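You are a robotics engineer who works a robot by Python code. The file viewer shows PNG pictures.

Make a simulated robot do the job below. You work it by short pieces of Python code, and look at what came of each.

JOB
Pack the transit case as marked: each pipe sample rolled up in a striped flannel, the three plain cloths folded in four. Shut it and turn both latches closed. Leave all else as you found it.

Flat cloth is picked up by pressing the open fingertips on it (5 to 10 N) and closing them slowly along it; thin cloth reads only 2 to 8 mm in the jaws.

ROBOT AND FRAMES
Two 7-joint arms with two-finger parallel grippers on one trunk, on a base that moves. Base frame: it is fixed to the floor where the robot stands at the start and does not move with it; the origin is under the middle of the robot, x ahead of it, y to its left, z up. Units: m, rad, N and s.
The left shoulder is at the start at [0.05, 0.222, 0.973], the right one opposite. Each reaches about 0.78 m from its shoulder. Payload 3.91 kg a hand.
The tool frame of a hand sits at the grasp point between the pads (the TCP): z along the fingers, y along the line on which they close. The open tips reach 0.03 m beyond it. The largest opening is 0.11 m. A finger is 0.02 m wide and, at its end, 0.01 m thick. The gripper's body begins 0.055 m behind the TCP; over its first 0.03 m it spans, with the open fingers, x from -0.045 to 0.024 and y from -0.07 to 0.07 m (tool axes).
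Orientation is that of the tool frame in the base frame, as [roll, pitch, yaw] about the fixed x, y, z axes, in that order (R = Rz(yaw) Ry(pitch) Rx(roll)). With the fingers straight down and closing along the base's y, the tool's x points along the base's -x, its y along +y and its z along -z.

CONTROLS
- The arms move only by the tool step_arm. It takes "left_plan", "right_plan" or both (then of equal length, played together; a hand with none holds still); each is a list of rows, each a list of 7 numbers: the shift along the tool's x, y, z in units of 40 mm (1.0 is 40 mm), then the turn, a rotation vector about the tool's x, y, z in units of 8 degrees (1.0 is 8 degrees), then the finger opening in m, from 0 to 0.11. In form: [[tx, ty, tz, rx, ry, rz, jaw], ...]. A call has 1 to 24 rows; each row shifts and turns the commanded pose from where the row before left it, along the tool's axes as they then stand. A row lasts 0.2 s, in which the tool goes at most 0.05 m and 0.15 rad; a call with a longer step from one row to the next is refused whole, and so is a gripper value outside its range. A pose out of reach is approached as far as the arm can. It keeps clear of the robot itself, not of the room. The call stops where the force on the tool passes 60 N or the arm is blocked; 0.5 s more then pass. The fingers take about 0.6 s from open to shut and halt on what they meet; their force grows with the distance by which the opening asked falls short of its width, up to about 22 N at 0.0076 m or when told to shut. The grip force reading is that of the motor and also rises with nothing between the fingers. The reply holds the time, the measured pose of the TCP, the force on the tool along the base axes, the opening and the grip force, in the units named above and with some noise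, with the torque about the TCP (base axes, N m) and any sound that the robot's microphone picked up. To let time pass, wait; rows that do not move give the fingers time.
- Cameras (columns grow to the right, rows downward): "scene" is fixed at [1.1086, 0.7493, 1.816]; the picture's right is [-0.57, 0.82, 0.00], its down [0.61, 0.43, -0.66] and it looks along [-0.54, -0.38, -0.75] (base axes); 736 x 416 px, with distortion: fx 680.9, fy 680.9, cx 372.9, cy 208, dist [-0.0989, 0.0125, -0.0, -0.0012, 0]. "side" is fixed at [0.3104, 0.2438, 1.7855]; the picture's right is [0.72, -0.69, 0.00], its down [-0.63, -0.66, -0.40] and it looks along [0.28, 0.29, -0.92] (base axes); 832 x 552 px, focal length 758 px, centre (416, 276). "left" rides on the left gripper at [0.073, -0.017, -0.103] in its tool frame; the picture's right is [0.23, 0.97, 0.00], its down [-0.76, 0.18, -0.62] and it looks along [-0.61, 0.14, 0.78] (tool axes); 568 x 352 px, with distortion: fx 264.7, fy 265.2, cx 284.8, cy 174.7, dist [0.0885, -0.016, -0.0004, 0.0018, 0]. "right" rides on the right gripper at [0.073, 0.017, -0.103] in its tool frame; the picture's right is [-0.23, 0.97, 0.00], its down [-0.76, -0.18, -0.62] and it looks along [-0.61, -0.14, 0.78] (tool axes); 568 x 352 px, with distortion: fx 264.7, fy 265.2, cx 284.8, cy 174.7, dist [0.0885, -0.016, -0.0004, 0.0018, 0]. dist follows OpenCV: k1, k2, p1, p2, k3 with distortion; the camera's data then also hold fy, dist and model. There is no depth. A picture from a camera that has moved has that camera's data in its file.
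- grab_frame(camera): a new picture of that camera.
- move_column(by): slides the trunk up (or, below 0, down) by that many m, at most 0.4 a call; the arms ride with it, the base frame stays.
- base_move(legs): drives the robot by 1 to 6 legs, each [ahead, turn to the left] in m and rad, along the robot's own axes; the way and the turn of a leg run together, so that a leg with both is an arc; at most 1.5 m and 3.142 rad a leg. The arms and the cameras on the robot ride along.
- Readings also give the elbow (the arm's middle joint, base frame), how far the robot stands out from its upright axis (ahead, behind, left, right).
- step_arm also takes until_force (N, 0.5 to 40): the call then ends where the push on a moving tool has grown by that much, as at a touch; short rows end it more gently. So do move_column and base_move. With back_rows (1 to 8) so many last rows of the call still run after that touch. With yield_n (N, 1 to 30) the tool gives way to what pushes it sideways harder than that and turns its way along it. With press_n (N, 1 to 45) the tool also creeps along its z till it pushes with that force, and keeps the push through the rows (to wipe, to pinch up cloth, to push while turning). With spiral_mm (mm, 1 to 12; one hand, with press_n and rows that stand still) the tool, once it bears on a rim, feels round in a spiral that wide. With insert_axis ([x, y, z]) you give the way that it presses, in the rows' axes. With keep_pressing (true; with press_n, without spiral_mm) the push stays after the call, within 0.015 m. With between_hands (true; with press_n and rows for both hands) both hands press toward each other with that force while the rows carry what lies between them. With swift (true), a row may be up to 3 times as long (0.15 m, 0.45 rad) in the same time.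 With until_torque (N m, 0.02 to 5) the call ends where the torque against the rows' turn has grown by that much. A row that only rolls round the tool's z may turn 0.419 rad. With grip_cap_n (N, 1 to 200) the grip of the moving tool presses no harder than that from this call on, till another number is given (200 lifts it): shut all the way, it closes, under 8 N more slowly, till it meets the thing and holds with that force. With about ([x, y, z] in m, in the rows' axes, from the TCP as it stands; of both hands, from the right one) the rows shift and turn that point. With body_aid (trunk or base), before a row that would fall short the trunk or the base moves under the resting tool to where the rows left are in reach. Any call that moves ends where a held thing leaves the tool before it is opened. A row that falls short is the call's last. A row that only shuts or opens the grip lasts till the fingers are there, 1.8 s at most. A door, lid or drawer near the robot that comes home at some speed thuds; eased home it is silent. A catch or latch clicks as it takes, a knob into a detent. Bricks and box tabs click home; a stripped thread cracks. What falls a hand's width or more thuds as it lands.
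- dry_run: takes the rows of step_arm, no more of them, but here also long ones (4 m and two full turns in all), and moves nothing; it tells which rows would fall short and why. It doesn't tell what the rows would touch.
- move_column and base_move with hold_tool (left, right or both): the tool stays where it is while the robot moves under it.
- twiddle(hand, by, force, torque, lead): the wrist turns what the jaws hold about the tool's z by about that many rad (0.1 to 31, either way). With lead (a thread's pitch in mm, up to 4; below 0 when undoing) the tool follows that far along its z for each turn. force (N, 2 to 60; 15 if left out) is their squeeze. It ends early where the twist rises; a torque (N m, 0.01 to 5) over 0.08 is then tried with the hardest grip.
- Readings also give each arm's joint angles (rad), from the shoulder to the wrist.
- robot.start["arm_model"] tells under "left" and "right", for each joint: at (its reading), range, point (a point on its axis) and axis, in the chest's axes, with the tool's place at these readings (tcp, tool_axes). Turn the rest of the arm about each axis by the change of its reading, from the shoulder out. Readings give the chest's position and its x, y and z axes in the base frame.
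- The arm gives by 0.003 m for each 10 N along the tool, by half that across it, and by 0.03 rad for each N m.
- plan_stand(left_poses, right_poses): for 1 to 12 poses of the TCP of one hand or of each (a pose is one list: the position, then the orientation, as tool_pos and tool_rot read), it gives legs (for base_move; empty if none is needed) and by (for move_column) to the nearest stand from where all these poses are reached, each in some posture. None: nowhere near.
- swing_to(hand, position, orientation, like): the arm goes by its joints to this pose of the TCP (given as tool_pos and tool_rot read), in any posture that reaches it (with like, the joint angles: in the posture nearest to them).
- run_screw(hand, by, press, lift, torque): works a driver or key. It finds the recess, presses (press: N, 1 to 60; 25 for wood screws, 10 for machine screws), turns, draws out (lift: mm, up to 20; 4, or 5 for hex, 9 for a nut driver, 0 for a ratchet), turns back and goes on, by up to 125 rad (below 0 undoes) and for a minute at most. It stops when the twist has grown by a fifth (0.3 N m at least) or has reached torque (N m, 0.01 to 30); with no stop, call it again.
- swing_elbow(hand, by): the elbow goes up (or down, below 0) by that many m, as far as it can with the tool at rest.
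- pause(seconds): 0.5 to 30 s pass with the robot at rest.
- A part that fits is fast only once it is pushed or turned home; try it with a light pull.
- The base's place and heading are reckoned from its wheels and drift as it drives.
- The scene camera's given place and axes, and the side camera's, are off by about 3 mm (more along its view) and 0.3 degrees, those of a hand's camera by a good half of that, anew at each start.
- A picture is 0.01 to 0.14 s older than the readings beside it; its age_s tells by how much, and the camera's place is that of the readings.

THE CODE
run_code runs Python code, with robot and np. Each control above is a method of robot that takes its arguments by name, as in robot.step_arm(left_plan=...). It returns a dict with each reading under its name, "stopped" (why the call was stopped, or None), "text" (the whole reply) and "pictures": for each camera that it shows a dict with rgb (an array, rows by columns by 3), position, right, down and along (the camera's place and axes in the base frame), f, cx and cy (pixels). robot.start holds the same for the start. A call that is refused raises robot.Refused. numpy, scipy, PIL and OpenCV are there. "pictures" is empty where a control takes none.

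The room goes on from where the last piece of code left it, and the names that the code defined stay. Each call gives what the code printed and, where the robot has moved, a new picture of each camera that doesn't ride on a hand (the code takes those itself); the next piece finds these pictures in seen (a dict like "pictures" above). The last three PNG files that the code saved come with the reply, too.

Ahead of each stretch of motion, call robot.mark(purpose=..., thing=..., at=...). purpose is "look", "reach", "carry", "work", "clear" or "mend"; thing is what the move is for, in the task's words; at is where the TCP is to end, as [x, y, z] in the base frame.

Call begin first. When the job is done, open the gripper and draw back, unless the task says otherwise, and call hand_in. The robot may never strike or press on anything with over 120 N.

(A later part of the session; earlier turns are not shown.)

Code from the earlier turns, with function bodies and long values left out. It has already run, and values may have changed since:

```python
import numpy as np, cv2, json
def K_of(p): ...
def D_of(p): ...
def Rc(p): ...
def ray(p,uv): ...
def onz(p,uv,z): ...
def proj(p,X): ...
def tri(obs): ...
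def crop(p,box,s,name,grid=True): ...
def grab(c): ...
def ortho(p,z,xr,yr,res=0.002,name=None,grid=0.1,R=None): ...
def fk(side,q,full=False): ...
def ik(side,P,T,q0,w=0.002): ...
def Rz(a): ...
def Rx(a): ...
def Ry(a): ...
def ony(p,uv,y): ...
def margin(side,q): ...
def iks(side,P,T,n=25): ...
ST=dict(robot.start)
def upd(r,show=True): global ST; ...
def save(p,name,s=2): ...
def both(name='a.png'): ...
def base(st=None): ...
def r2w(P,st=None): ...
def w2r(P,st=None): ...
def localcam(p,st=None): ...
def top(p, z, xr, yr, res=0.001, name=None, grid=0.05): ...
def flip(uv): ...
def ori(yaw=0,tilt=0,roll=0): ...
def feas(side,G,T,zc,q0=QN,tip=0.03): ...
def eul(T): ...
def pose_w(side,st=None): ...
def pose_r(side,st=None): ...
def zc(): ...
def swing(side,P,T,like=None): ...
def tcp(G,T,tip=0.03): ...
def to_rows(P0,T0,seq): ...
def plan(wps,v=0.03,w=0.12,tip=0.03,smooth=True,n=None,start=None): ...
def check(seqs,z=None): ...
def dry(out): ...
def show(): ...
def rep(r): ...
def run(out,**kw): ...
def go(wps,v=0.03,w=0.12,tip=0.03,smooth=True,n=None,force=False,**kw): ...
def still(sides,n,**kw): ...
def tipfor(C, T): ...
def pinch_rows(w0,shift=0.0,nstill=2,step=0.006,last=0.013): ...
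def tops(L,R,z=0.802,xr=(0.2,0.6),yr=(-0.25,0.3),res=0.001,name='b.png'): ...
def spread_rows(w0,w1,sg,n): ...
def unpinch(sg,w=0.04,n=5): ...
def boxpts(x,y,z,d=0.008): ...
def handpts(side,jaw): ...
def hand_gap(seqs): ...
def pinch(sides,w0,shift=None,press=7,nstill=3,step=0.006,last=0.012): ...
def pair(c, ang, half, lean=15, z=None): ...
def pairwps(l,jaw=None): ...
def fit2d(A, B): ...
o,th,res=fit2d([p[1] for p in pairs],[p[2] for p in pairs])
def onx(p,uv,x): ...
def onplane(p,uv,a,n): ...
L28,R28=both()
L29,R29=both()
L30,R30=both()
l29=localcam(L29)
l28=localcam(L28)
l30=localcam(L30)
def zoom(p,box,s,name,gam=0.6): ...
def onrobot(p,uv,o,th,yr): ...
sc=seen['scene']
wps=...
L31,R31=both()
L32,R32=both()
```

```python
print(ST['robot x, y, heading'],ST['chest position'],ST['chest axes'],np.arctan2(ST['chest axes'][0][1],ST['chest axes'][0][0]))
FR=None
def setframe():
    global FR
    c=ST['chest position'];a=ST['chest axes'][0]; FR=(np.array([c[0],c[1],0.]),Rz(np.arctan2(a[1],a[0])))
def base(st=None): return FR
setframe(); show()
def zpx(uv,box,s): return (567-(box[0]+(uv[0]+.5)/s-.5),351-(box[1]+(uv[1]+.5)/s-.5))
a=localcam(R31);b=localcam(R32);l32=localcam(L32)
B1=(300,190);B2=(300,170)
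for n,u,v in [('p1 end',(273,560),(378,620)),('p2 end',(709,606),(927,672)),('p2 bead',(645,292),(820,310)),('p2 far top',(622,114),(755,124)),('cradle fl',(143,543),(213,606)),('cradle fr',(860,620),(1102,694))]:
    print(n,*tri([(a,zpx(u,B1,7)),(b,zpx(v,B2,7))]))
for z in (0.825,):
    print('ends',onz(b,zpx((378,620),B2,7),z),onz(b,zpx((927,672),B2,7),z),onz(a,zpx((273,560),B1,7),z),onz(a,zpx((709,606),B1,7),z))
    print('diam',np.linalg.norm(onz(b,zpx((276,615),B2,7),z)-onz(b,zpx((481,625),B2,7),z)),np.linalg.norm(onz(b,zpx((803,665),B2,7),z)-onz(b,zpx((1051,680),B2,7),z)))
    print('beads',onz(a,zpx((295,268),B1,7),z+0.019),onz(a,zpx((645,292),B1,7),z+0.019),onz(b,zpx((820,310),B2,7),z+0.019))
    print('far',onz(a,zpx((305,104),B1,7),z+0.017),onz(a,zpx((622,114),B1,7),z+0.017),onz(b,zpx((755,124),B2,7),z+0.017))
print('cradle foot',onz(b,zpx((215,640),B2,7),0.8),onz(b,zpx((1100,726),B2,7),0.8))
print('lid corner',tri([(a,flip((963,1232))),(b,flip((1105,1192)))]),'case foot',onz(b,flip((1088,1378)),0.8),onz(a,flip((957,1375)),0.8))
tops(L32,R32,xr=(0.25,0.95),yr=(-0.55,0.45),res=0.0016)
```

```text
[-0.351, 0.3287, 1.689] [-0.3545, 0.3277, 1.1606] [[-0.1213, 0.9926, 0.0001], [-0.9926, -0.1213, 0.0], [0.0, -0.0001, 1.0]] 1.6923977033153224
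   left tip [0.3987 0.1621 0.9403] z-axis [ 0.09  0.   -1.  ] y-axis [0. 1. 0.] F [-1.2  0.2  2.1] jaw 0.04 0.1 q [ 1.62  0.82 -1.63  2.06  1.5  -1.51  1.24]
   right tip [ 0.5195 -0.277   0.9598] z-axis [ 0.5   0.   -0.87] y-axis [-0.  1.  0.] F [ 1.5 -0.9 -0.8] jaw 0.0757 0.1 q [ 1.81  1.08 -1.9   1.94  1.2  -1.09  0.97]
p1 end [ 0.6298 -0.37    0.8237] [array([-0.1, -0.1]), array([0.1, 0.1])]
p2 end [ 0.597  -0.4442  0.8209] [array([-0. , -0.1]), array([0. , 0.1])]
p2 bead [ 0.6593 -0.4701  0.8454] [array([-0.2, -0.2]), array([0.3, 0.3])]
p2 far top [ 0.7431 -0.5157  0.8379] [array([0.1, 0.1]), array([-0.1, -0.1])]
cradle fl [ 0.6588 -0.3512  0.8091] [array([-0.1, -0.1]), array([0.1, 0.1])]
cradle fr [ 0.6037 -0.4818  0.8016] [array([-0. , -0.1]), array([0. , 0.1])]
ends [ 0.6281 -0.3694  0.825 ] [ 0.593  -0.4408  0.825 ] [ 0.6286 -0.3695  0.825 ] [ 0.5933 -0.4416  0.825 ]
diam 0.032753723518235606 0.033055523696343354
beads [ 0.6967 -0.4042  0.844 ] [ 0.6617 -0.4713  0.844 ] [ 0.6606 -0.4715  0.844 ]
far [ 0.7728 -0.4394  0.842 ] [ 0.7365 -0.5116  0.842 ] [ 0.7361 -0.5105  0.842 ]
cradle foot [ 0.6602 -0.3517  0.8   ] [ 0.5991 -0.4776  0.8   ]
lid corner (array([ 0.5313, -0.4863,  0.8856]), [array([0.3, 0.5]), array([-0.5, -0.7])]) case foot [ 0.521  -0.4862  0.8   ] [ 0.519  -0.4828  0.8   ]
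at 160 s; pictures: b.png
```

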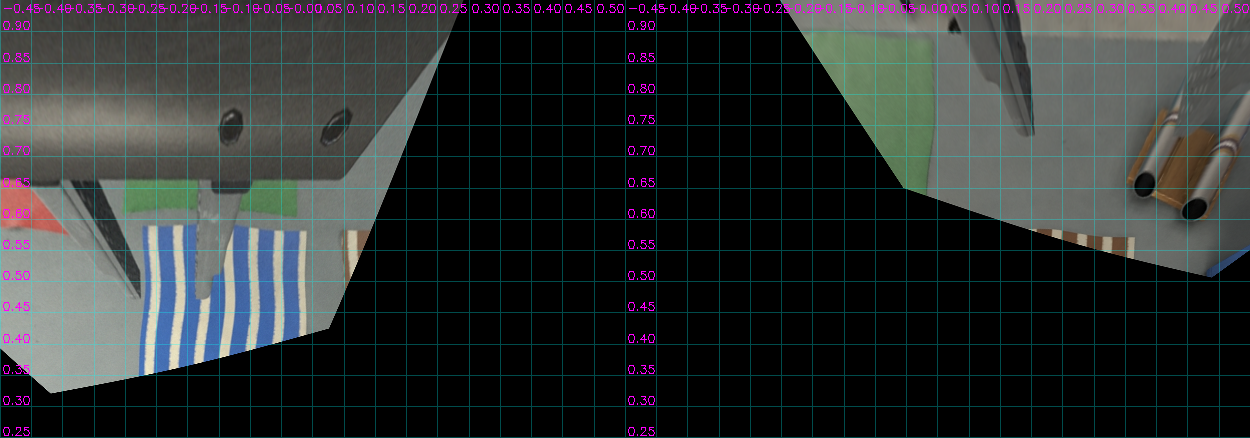

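```python
ang=-26;u=np.array([np.cos(np.radians(ang)),np.sin(np.radians(ang)),0])
P1=np.array([0.699,-0.405,0.825])
TP=ori(ang,35)
C=P1-0.019*u-[0,0,0.009];G1=tipfor(C,TP)
robot.mark(purpose='reach',thing='first pipe sample',at=r2w(tcp(G1,TP)).tolist())
go({'right':[(G1+[-0.06,0.035,0.09],TP,0.06),(G1+np.array([0,0,0.045])-0.015*u,TP,0.06)]},v=0.035,grip_cap_n=200)
R33=grab('right');save({'rgb':R33['rgb'][::-1,::-1]},'a.png')
top(localcam(R33),0.825,(0.55,0.85),(-0.6,-0.28),0.0005,'b.png')
```

```text
t 161.4 stopped None zc 1.155 ["right joints allow a turn about the tool's z of: [2.094, -4.014]"]
   left tip [0.3987 0.1621 0.9399] z-axis [ 0.09  0.   -1.  ] y-axis [0. 1. 0.] F [ 0.1 -0.   0.7] jaw 0.04 0.1 q [ 1.63  0.83 -1.62  2.06  1.52 -1.52  1.24]
   right tip [ 0.6753 -0.3932  0.8664] z-axis [ 0.51 -0.25 -0.82] y-axis [ 0.44  0.9  -0.  ] F [-0.2  0.3 -2.7] jaw 0.0598 0.2 q [ 1.52  0.67 -1.91  0.97  1.21 -0.84  1.02]
at 161 s; pictures: scene, side, a.png, b.png
```

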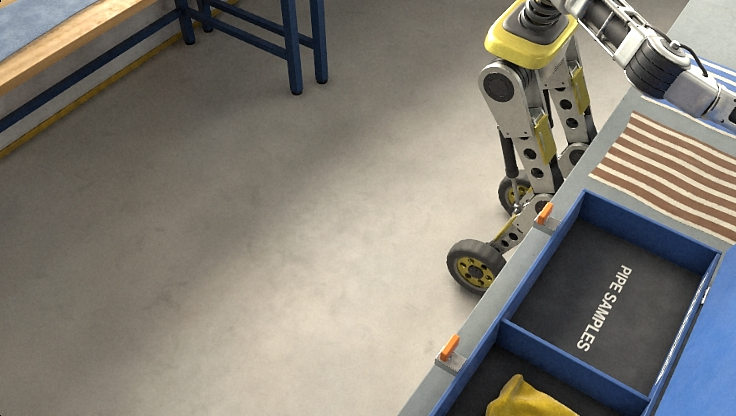

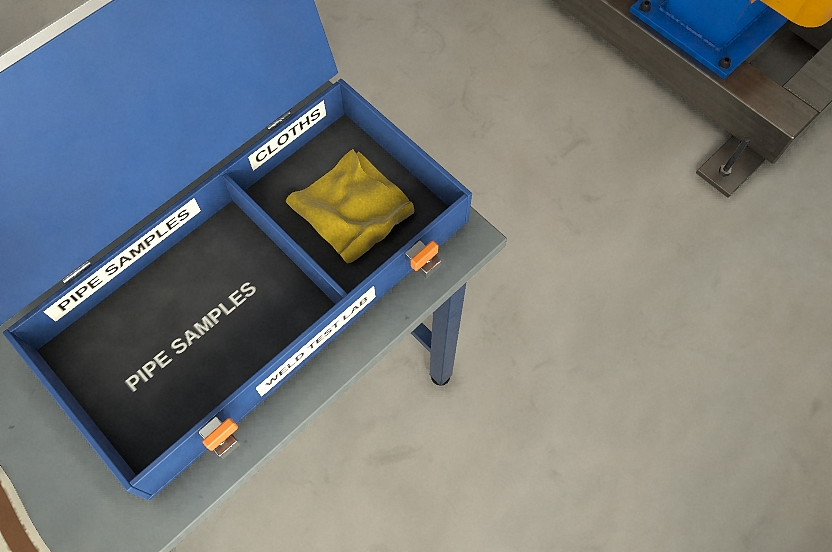

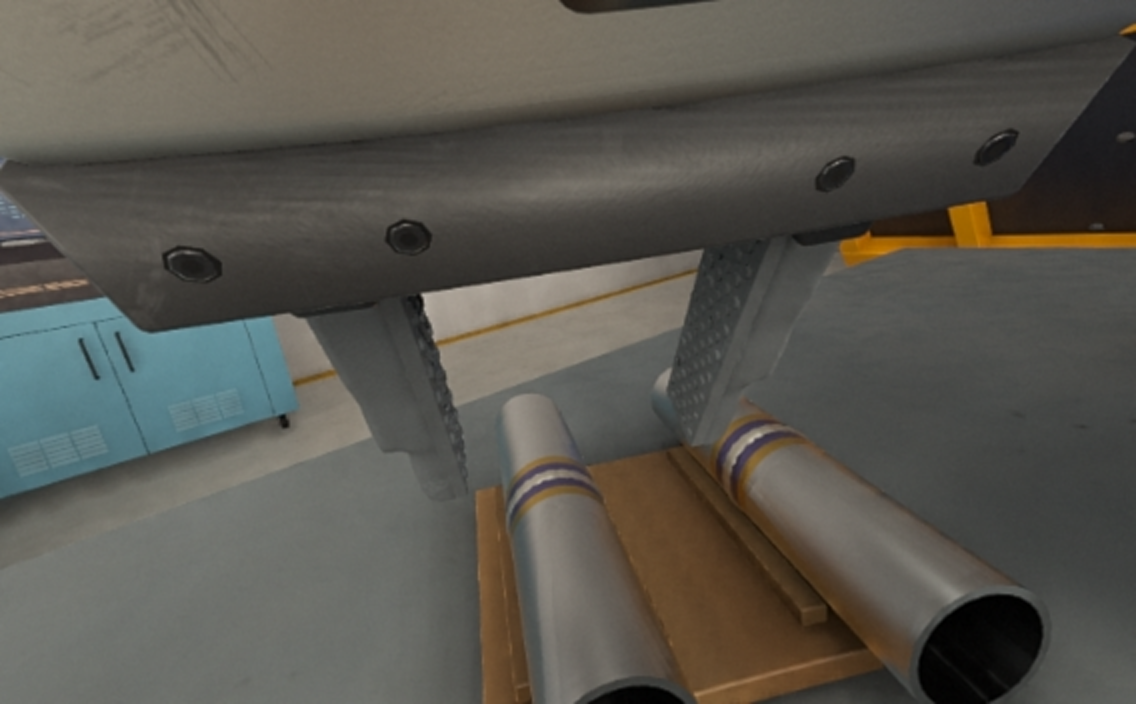

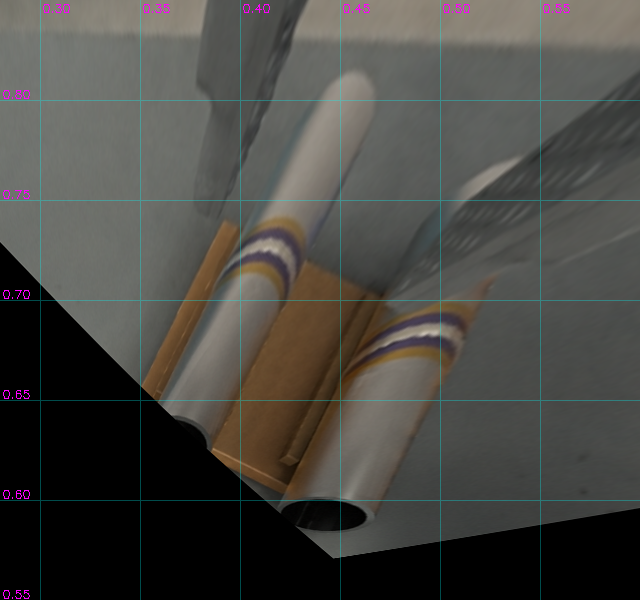

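```python
G1b=G1+[0,-0.0005,0]
go({'right':[(G1b+[0,0,0.014],TP,0.055)]},v=0.018)
go({'right':[(G1b,TP,0.055)]},v=0.005,until_force=8)
run({'right':[[0,0,0,0,0,0,0.0]]})
robot.mark(purpose='carry',thing='first pipe sample to the brown flannel',at=r2w([0.37,-0.21,0.845]).tolist())
if ST['right_grip_force']>15 and 0.028<ST['right_opening']<0.04:
    go({'right':[(G1b+[0,0,0.02],TP,0),(G1b+[-0.04,0.025,0.07],TP,0)]},v=0.02)
R34=grab('right');save({'rgb':R34['rgb'][::-1,::-1]},'a.png')
```

```text
t 162.1 stopped None zc 1.155 ["right joints allow a turn about the tool's z of: [2.094, -3.84]"]
   left tip [0.3989 0.1621 0.9398] z-axis [ 0.09  0.   -1.  ] y-axis [0. 1. 0.] F [-0.3  0.3  0.3] jaw 0.04 0.0 q [ 1.63  0.83 -1.62  2.06  1.52 -1.52  1.24]
   right tip [ 0.6896 -0.4006  0.8355] z-axis [ 0.52 -0.25 -0.82] y-axis [0.43 0.9  0.  ] F [ 1.6  0.1 -2.3] jaw 0.0549 0.0 q [ 1.43  0.59 -1.87  0.77  1.27 -0.76  0.9 ]
t 163.1 stopped None zc 1.155 ["right joints allow a turn about the tool's z of: [2.094, -3.84]"]
   left tip [0.3988 0.1621 0.9399] z-axis [ 0.09  0.   -1.  ] y-axis [0. 1. 0.] F [-0.5  0.4  0.3] jaw 0.04 0.1 q [ 1.63  0.83 -1.62  2.06  1.52 -1.52  1.24]
   right tip [ 0.6896 -0.4016  0.8221] z-axis [ 0.52 -0.25 -0.82] y-axis [ 0.44  0.9  -0.  ] F [ 1.9 -0.6 -1.8] jaw 0.0549 0.1 q [ 1.39  0.57 -1.87  0.73  1.27 -0.74  0.89]
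t 163.8 stopped None zc 1.155 ["right joints allow a turn about the tool's z of: [2.094, -3.84]"]
   left tip [0.3989 0.1621 0.9397] z-axis [ 0.09  0.   -1.  ] y-axis [0. 1. 0.] F [-0.4  0.3  0.3] jaw 0.04 0.1 q [ 1.63  0.83 -1.62  2.06  1.52 -1.52  1.24]
   right tip [ 0.6898 -0.4004  0.8218] z-axis [ 0.52 -0.25 -0.82] y-axis [0.43 0.9  0.  ] F [ 1.4  0.6 -2.8] jaw 0.0333 22.4 q [ 1.39  0.57 -1.87  0.74  1.26 -0.73  0.9 ]
t 165.3 stopped None zc 1.159 ["right joints allow a turn about the tool's z of: [1.92, -4.189]"]
   left tip [0.3991 0.1618 0.9397] z-axis [ 0.09  0.   -1.  ] y-axis [0. 1. 0.] F [-0.9  0.4  0.3] jaw 0.04 0.0 q [ 1.62  0.82 -1.62  2.06  1.51 -1.51  1.24]
   right tip [ 0.6485 -0.3771  0.8915] z-axis [ 0.51 -0.26 -0.82] y-axis [ 0.44  0.9  -0.01] F [ 2.1  2.3 -3.8] jaw 0.0333 22.2 q [ 1.59  0.77 -1.92  1.22  1.12 -0.94  1.16]
at 165 s; pictures: scene, side, a.png
```

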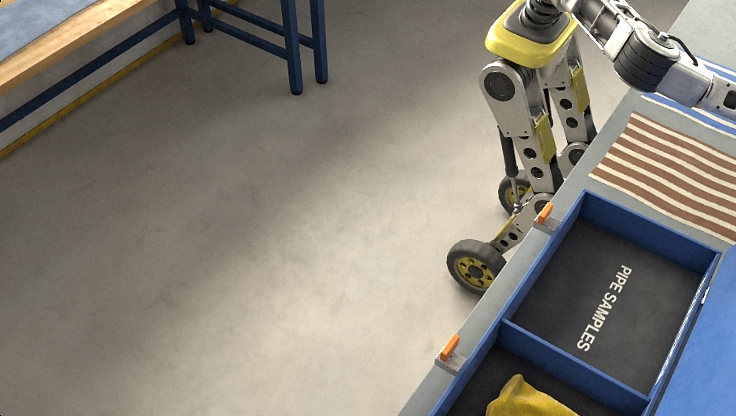

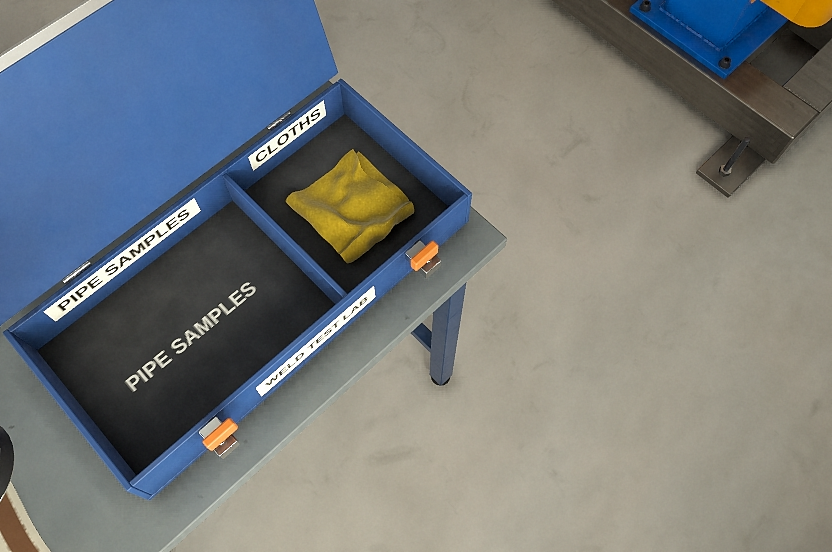

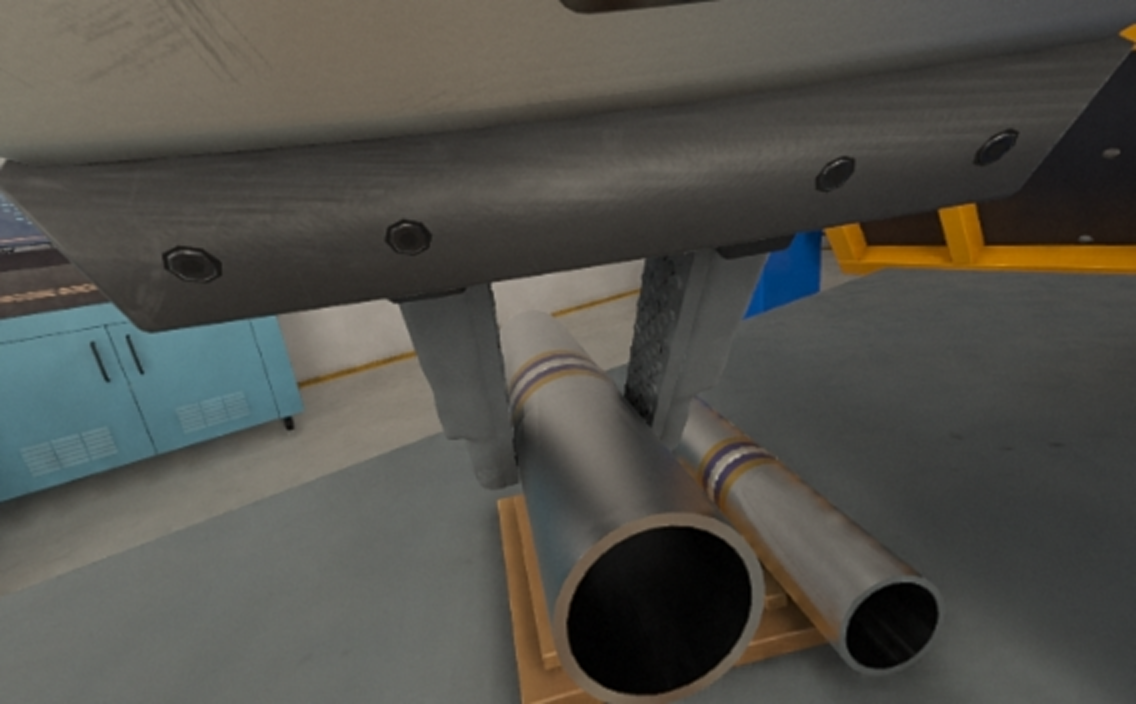

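```python
off=TP.T@(P1-np.array([0.6898,-0.4004,0.8218])); print(off)
def pipeG(c,T): return np.array(c,float)-T@off
T9=ori(89,35)
wps={'right':[(pipeG((0.53,-0.30,0.91),ori(25,35)),ori(25,35),0),(pipeG((0.40,-0.21,0.885),ori(72,35)),ori(72,35),0),(pipeG((0.372,-0.188,0.86),T9),T9,0)],
     'left':[((0.35,0.10,0.92),ori(-40,3),0.035),((0.29,0.03,0.89),ori(-75,0),0.03),((0.27,0.0,0.88),ori(-91,0),0.03)]}
out,seqs=plan(wps,v=0.035,w=0.14);print(len(out['left']),check(seqs),hand_gap(seqs).min());t=dry(out);print(t)
if 'every row' in t: run(out)
L35,R35=both();tops(L35,R35,xr=(0.15,0.62),yr=(-0.42,0.05),res=0.0008)
```

```text
[-0.0103 -0.0001  0.0033]
15 {'right': (np.float64(0.0), np.float64(0.48), array([ 1.52,  1.24, -1.93,  1.97,  1.96, -0.83, -1.1 ])), 'left': (np.float64(0.0), np.float64(0.34), array([ 1.51,  0.25, -1.74,  2.13,  1.42, -1.45,  0.31]))} 0.153
every row is in reach
t 168.7 stopped None zc 1.159 ["left joints allow a turn about the tool's z of: [3.316, -2.793]", "right joints allow a turn about the tool's z of: [4.189, -1.92]"]
   left tip [0.2696 0.0007 0.8798] z-axis [ 0.  0. -1.] y-axis [ 1.   -0.01  0.  ] F [0.4 0.7 1.6] jaw 0.031 0.1 q [ 1.5   0.25 -1.73  2.13  1.42 -1.46  0.31]
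   right tip [ 0.3717 -0.1977  0.8566] z-axis [ 0.01  0.58 -0.82] y-axis [-1.    0.01  0.  ] F [-2.  -4.1 -2.4] jaw 0.0333 22.2 q [ 1.52  1.23 -1.94  1.97  1.97 -0.82 -1.11]
at 169 s; pictures: scene, side, a.png, b.png
```

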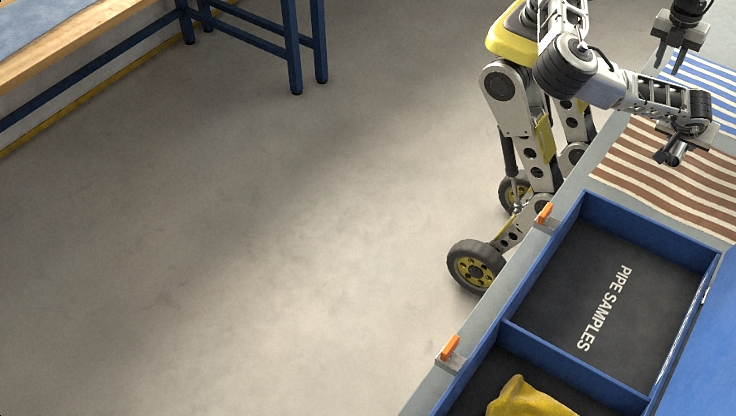

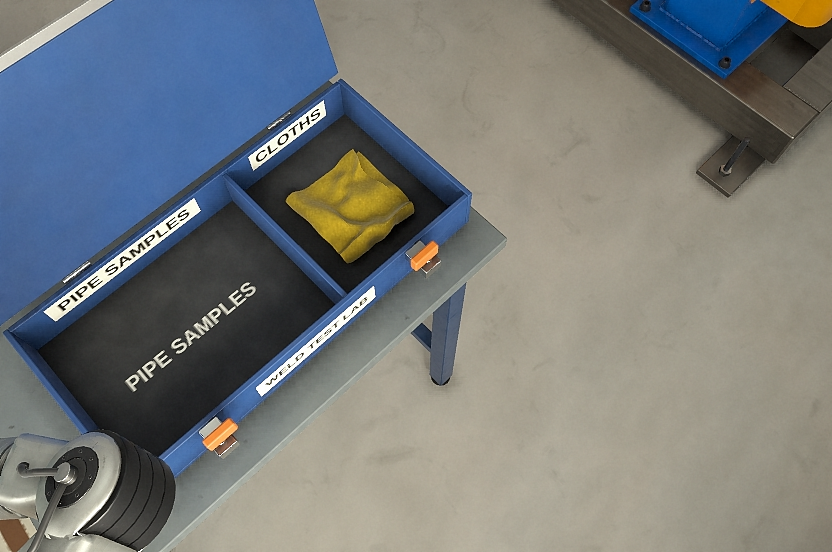

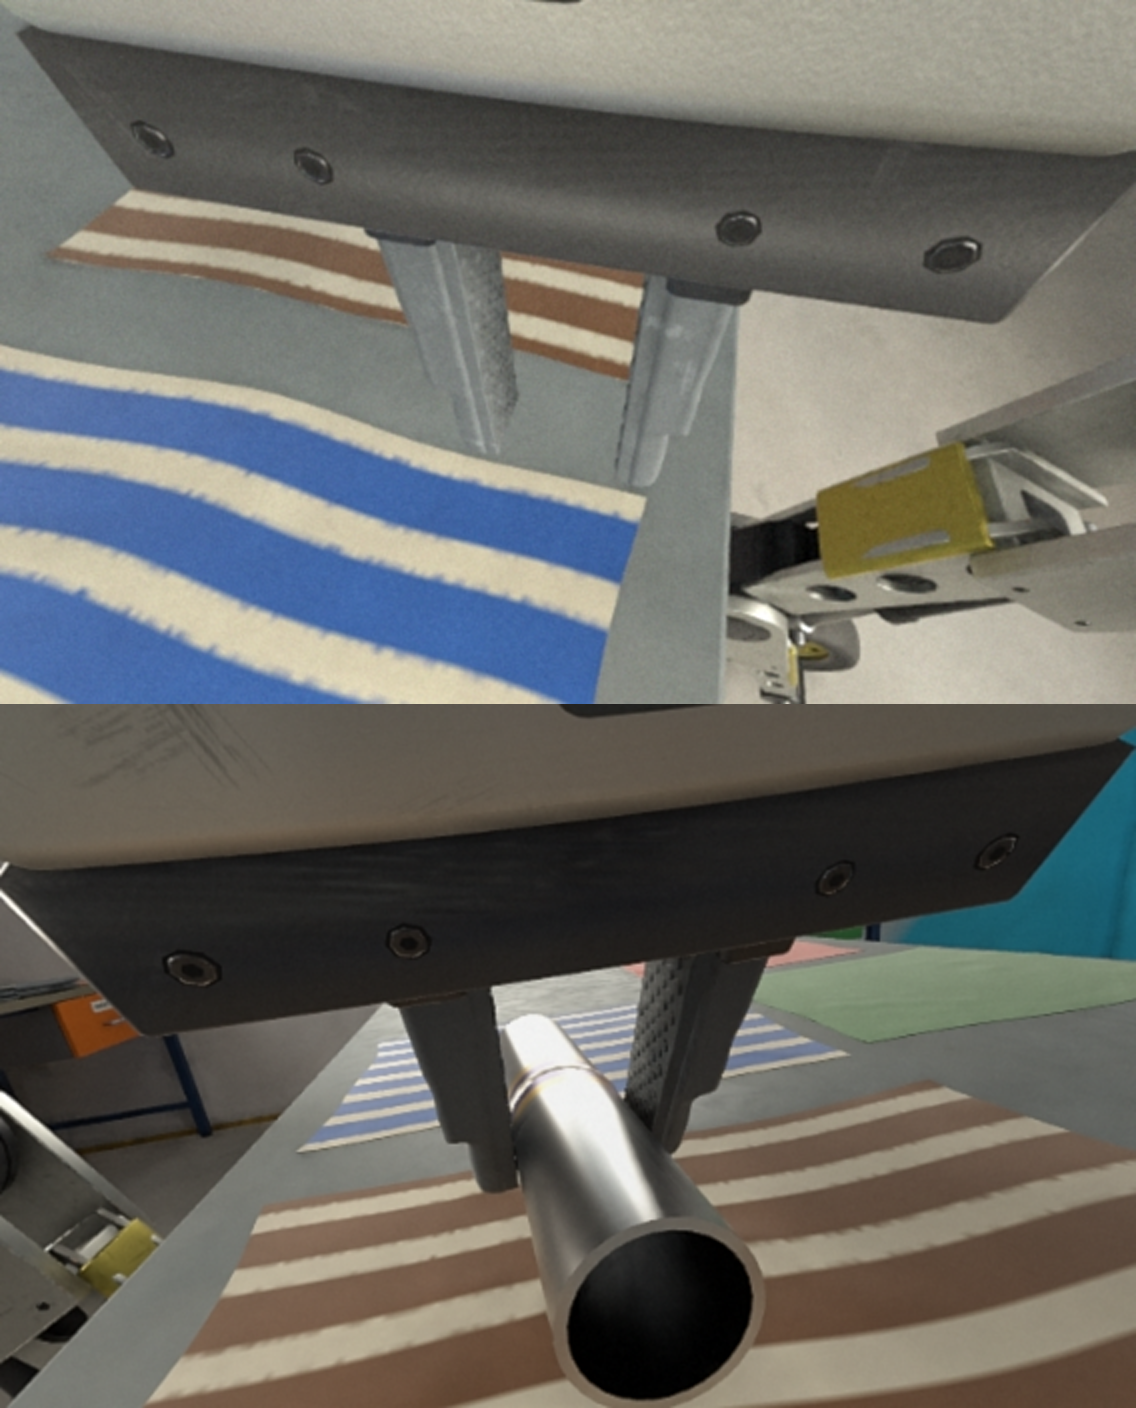

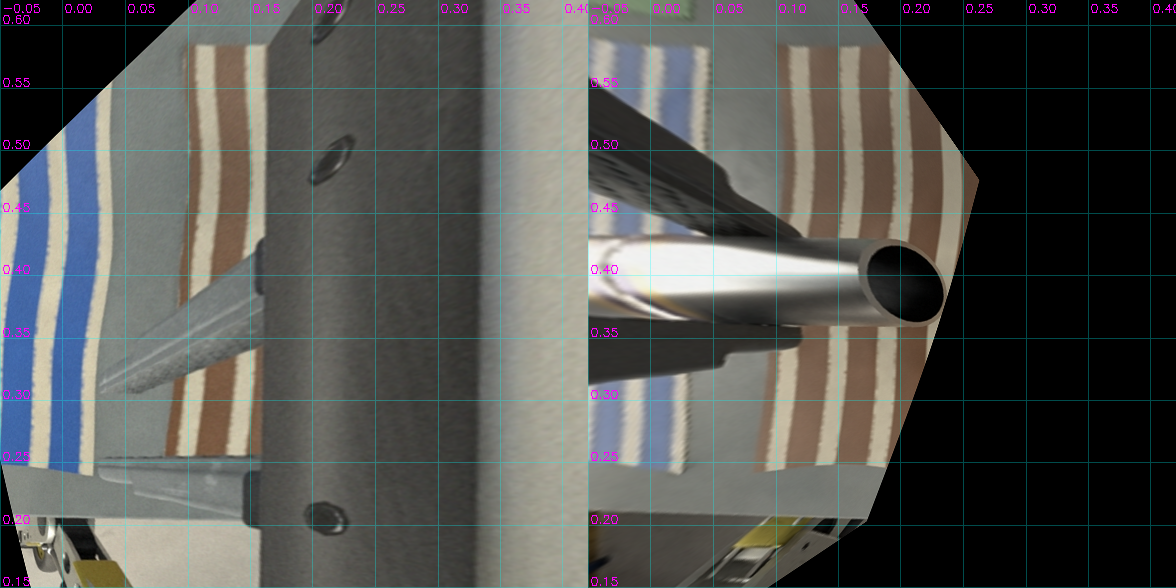

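```python
T9=ori(88,35);PC=np.array([0.376,-0.224,0.8183])
go({'right':[(pipeG(PC+[0,0.003,0.012],T9),T9,0)]},v=0.018)
go({'right':[(pipeG(PC,T9),T9,0)]},v=0.004,until_force=8)
run({'right':[[0,0,0,0,0,0,0.04],[0,0,0,0,0,0,0.055]]})
robot.mark(purpose='reach',thing='brown flannel, near edge',at=r2w([0.27,-0.32,0.83]).tolist())
G=pipeG(PC,T9)
TLf,TRf=ori(-92,0),ori(88,0)
wps={'right':[(G+[0,-0.005,0.04],T9,0.055),((0.32,-0.30,0.87),ori(88,12),0.04),((0.275,-0.325,0.85),TRf,0.03)],
     'left':[((0.27,-0.01,0.88),TLf,0.03),((0.272,-0.075,0.865),TLf,0.03),((0.275,-0.103,0.85),TLf,0.03)]}
out,seqs=plan(wps,v=0.025,w=0.12);print(len(out['left']),check(seqs),hand_gap(seqs).min());t=dry(out);print(t)
if 'every row' in t: run(out)
L36,R36=both();tops(L36,R36,xr=(0.18,0.52),yr=(-0.42,-0.02),res=0.0007)
```

```text
t 169.8 stopped None zc 1.159 ["right joints allow a turn about the tool's z of: [4.363, -1.745]"]
   left tip [0.2696 0.0004 0.8797] z-axis [ 0.  0. -1.] y-axis [ 1.   -0.02  0.  ] F [-0.4 -0.1  1.1] jaw 0.031 0.0 q [ 1.5   0.25 -1.73  2.13  1.42 -1.46  0.31]
   right tip [ 0.3762 -0.2318  0.8273] z-axis [ 0.02  0.57 -0.82] y-axis [-1.    0.04  0.  ] F [ 0.4 -3.3 -2.1] jaw 0.0333 21.8 q [ 1.44  1.26 -1.94  1.87  2.03 -0.81 -1.26]
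t 170.9 stopped None zc 1.159 ["right joints allow a turn about the tool's z of: [4.538, -1.745]"]
   left tip [0.2696 0.0003 0.8798] z-axis [ 0.  0. -1.] y-axis [ 1.   -0.02  0.  ] F [-0.6 -0.1  1.1] jaw 0.031 0.1 q [ 1.5   0.25 -1.73  2.13  1.42 -1.46  0.31]
   right tip [ 0.3754 -0.2347  0.8153] z-axis [ 0.02  0.58 -0.82] y-axis [-1.    0.03 -0.01] F [ 0.6 -2.5 -2.3] jaw 0.0333 22.4 q [ 1.46  1.25 -2.    1.85  2.06 -0.77 -1.31]
t 171.9 stopped None zc 1.159 ["right joints allow a turn about the tool's z of: [4.538, -1.745]"]
   left tip [0.2695 0.0004 0.8797] z-axis [-0.  0. -1.] y-axis [ 1.   -0.01 -0.  ] F [-0.5 -0.   1.1] jaw 0.031 0.1 q [ 1.5   0.25 -1.73  2.13  1.42 -1.46  0.31]
   right tip [ 0.3758 -0.2347  0.8156] z-axis [ 0.03  0.57 -0.82] y-axis [-1.    0.04 -0.01] F [-0.5 -1.7 -0.1] jaw 0.0552 0.0 q [ 1.46  1.25 -2.    1.85  2.06 -0.77 -1.31]
8 {'right': (np.float64(0.0), np.float64(0.16), array([ 1.65,  1.54, -2.03,  2.35,  1.3 , -1.3 , -0.69])), 'left': (np.float64(0.0), np.float64(0.31), array([ 1.43, -0.09, -1.75,  1.75,  1.4 , -1.43,  0.27]))} 0.098
every row is in reach
t 174.0 stopped None zc 1.159 ["left joints allow a turn about the tool's z of: [3.142, -2.793]", "right joints allow a turn about the tool's z of: [3.665, -2.269]"]
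   left tip [ 0.2744 -0.1031  0.8508] z-axis [ 0. -0. -1.] y-axis [ 1.   -0.04  0.  ] F [ 0.6 -1.3  1.3] jaw 0.031 0.0 q [ 1.44 -0.09 -1.76  1.76  1.4  -1.43  0.27]
   right tip [ 0.2744 -0.3252  0.8501] z-axis [-0.  0. -1.] y-axis [-1.    0.03  0.  ] F [ 3.8  2.  -1.5] jaw 0.0296 0.0 q [ 1.62  1.54 -2.    2.35  1.3  -1.3  -0.7 ]
at 174 s; pictures: scene, side, a.png, b.png
```

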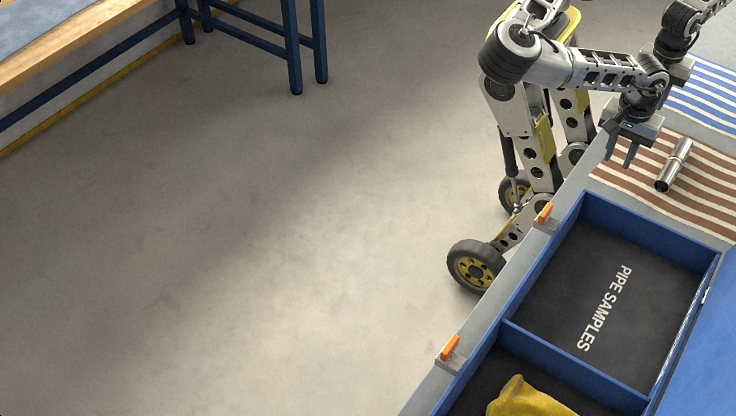

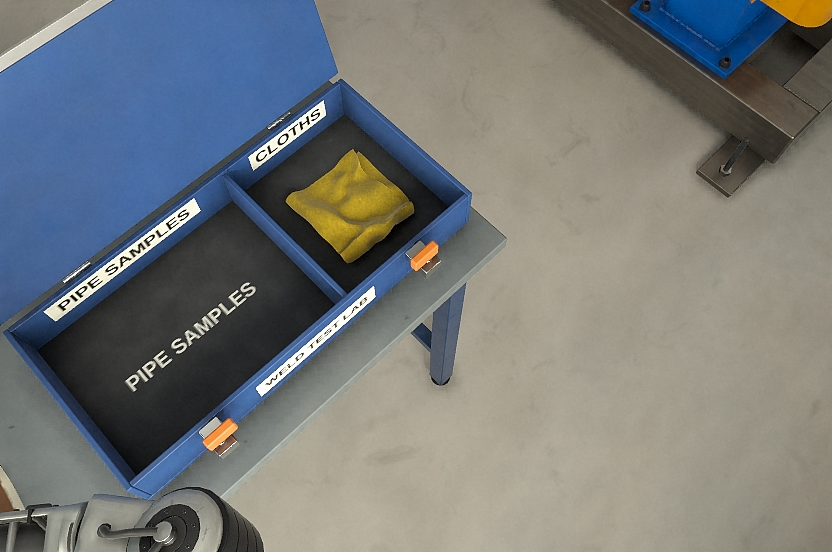

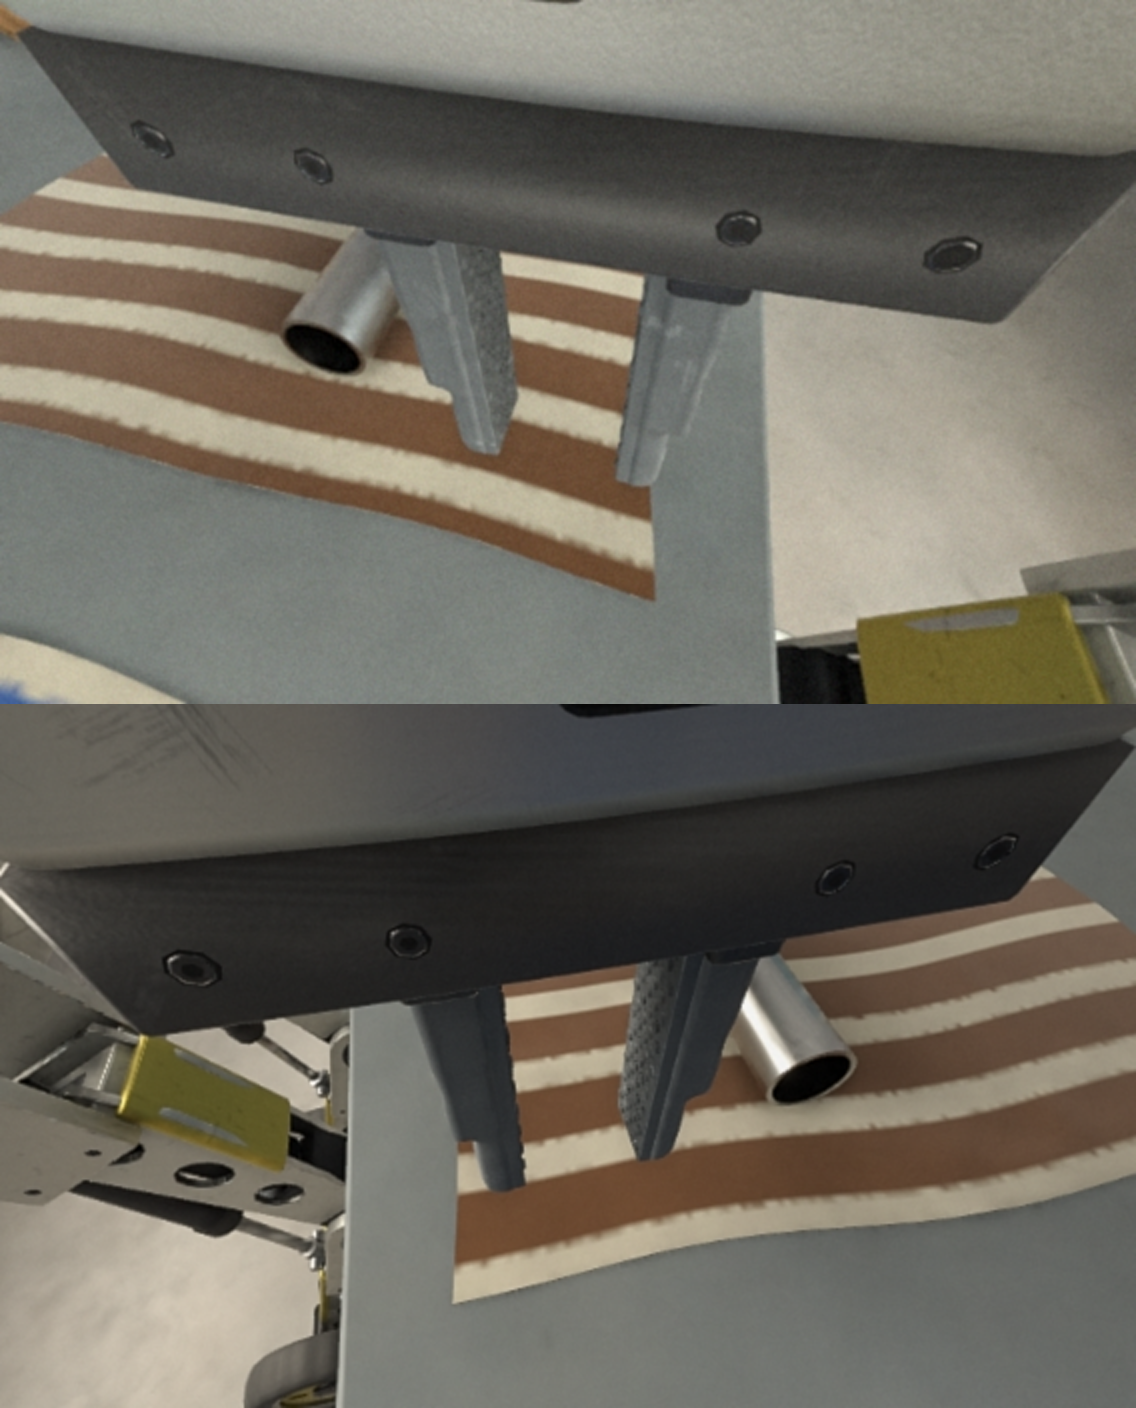

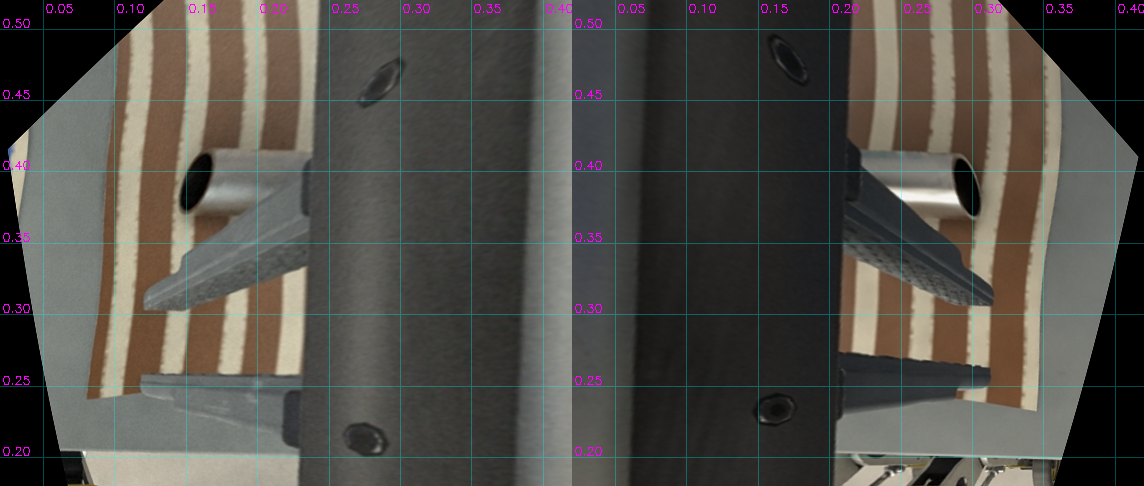

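```python
def pinch(sides,w0,shift=None,press=7,nstill=3,step=0.006,last=0.008,cap=15):
    js=list(np.linspace(w0,last,int(np.ceil((w0-last)/step))+1)[1:]); out={}
    for s in sides:
        sh=(shift or {}).get(s,0); rows=[[0,0,0,0,0,0,w0]]*nstill; prev=w0
        for j in js:
            rows.append([0,float(sh*(prev-j)/2/0.04),0,0,0,0,float(j)]); prev=j
        rows.append([0,0,0,0,0,0,float(last)]); out[s]=rows
    run(out,press_n=press)
    return run({s:[[0,0,-0.04,0,0,0,0.0],[0,0,0,0,0,0,0.0]] for s in sides},grip_cap_n=cap)
go({'left':[((0.271,-0.100,0.8035),TLf,0.034)],'right':[((0.263,-0.330,0.8035),TRf,0.034)]},v=0.016)
pinch(['left','right'],0.034,{'left':0.8,'right':-0.8})
L37,R37=both()
```

```text
t 175.3 stopped None zc 1.159 ["left joints allow a turn about the tool's z of: [3.316, -3.142]", "right joints allow a turn about the tool's z of: [3.665, -2.269]"]
   left tip [ 0.2711 -0.0997  0.8038] z-axis [-0.    0.01 -1.  ] y-axis [ 1.   -0.04 -0.  ] F [-0.2 -0.6  2.2] jaw 0.0339 0.2 q [ 1.35 -0.1  -1.84  1.71  1.31 -1.36  0.26]
   right tip [ 0.263  -0.3296  0.8028] z-axis [-0.  0. -1.] y-axis [-1.    0.03  0.  ] F [ 1.1 -1.5  0.2] jaw 0.0326 0.1 q [ 1.5   1.52 -2.08  2.3   1.16 -1.15 -0.66]
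t 177.3 stopped None zc 1.159 ["left joints allow a turn about the tool's z of: [3.142, -3.316]", "right joints allow a turn about the tool's z of: [3.665, -2.269]"]
   left tip [ 0.2811 -0.1006  0.8009] z-axis [-0.01  0.   -1.  ] y-axis [ 1.   -0.04 -0.01] F [-2.1  0.2  5.5] jaw 0.0077 0.4 q [ 1.34 -0.09 -1.84  1.68  1.32 -1.35  0.22]
   right tip [ 0.2725 -0.329   0.8012] z-axis [ 0.  0. -1.] y-axis [-1.    0.03 -0.  ] F [-0.2 -1.2  7.6] jaw 0.0083 1.1 q [ 1.49  1.48 -2.07  2.27  1.18 -1.15 -0.66]
t 177.8 stopped None zc 1.159 ["left joints allow a turn about the tool's z of: [3.142, -3.142]", "right joints allow a turn about the tool's z of: [3.665, -2.269]"]
   left tip [ 0.282  -0.1005  0.8009] z-axis [-0. -0. -1.] y-axis [ 1.   -0.04 -0.  ] F [-1.9 -0.5  3.5] jaw 0.0021 21.8 q [ 1.35 -0.09 -1.84  1.68  1.32 -1.35  0.22]
   right tip [ 0.2731 -0.3292  0.8013] z-axis [ 0.  0. -1.] y-axis [-1.    0.03 -0.  ] F [0.9 0.3 3.9] jaw 0.0021 22.0 q [ 1.49  1.48 -2.07  2.27  1.18 -1.15 -0.66]
at 178 s; pictures: scene, side, a.png
```

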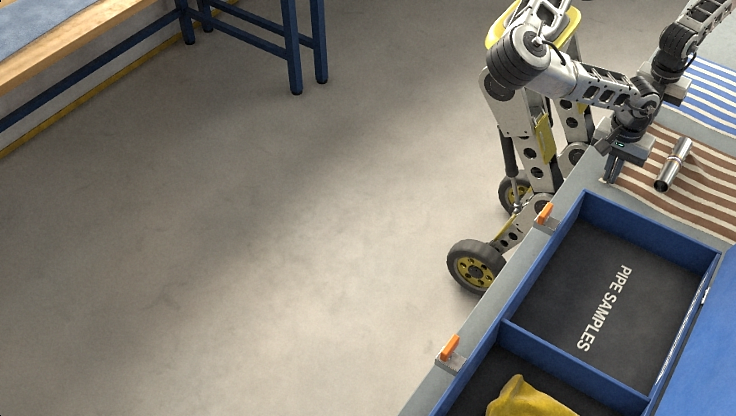

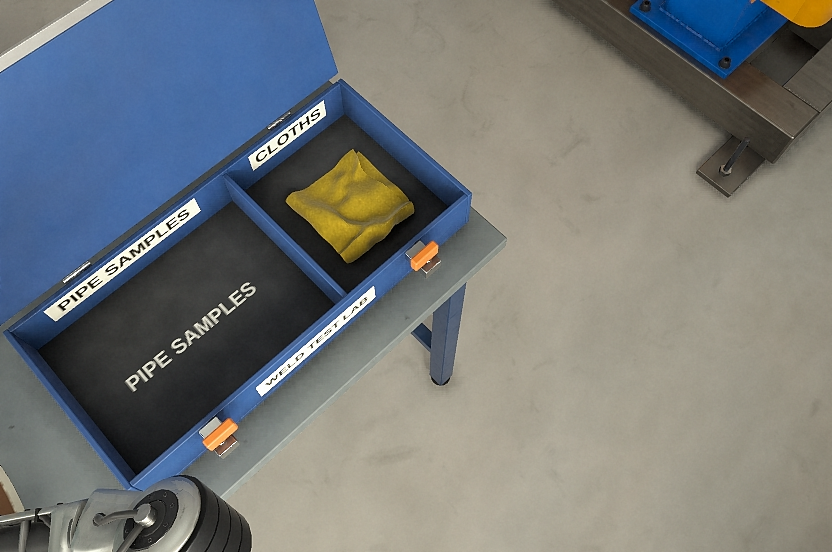

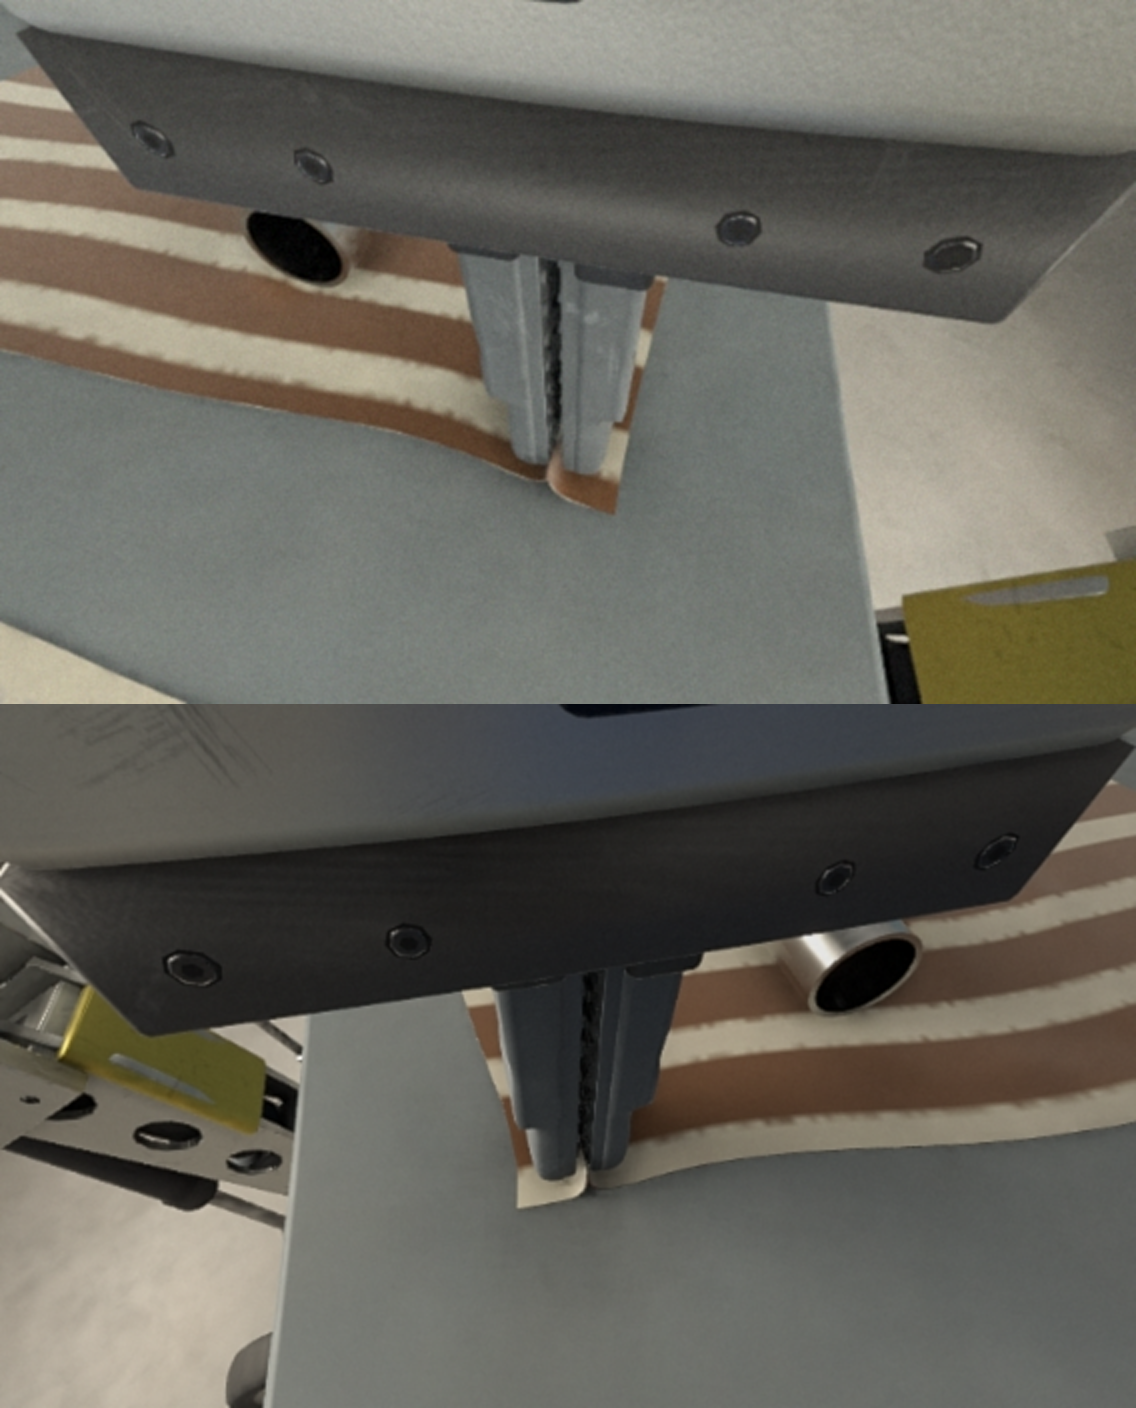

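```python
robot.mark(purpose='work',thing='brown flannel over the pipe',at=r2w([0.41,-0.335,0.84]).tolist())
def back(T,th): return Ry(np.radians(th))@T
path=[((0.296,0.835),0),((0.333,0.866),4),((0.375,0.870),9),((0.405,0.850),13),((0.411,0.828),15)]
wps={'left':[((x+0.002,-0.1-0.035*(x-0.28),z),back(TLf,t),0) for (x,z),t in path],
     'right':[((x-0.002,-0.331-0.035*(x-0.28),z),back(TRf,t),0) for (x,z),t in path]}
go(wps,v=0.014,w=0.1)
L38,R38=both();crop(grab('scene'),(610,100,736,230),7,'b.png',False)
```

```text
t 181.1 stopped None zc 1.159 ["left joints allow a turn about the tool's z of: [2.443, -3.491]", "right joints allow a turn about the tool's z of: [4.014, -1.92]"]
   left tip [ 0.4123 -0.1053  0.8269] z-axis [-0.26  0.   -0.97] y-axis [ 0.97 -0.03 -0.26] F [ 0.6 -2.2  1.5] jaw 0.0022 13.7 q [ 1.34 -0.21 -1.65  0.9   1.64 -1.52 -0.5 ]
   right tip [ 0.4092 -0.3366  0.8263] z-axis [-0.26 -0.   -0.97] y-axis [-0.97  0.04  0.26] F [ 2.3 -0.5 -0.1] jaw 0.0022 13.7 q [ 1.53  0.99 -1.91  1.54  1.7  -1.42 -1.01]
at 181 s; pictures: scene, side, a.png, b.png
```

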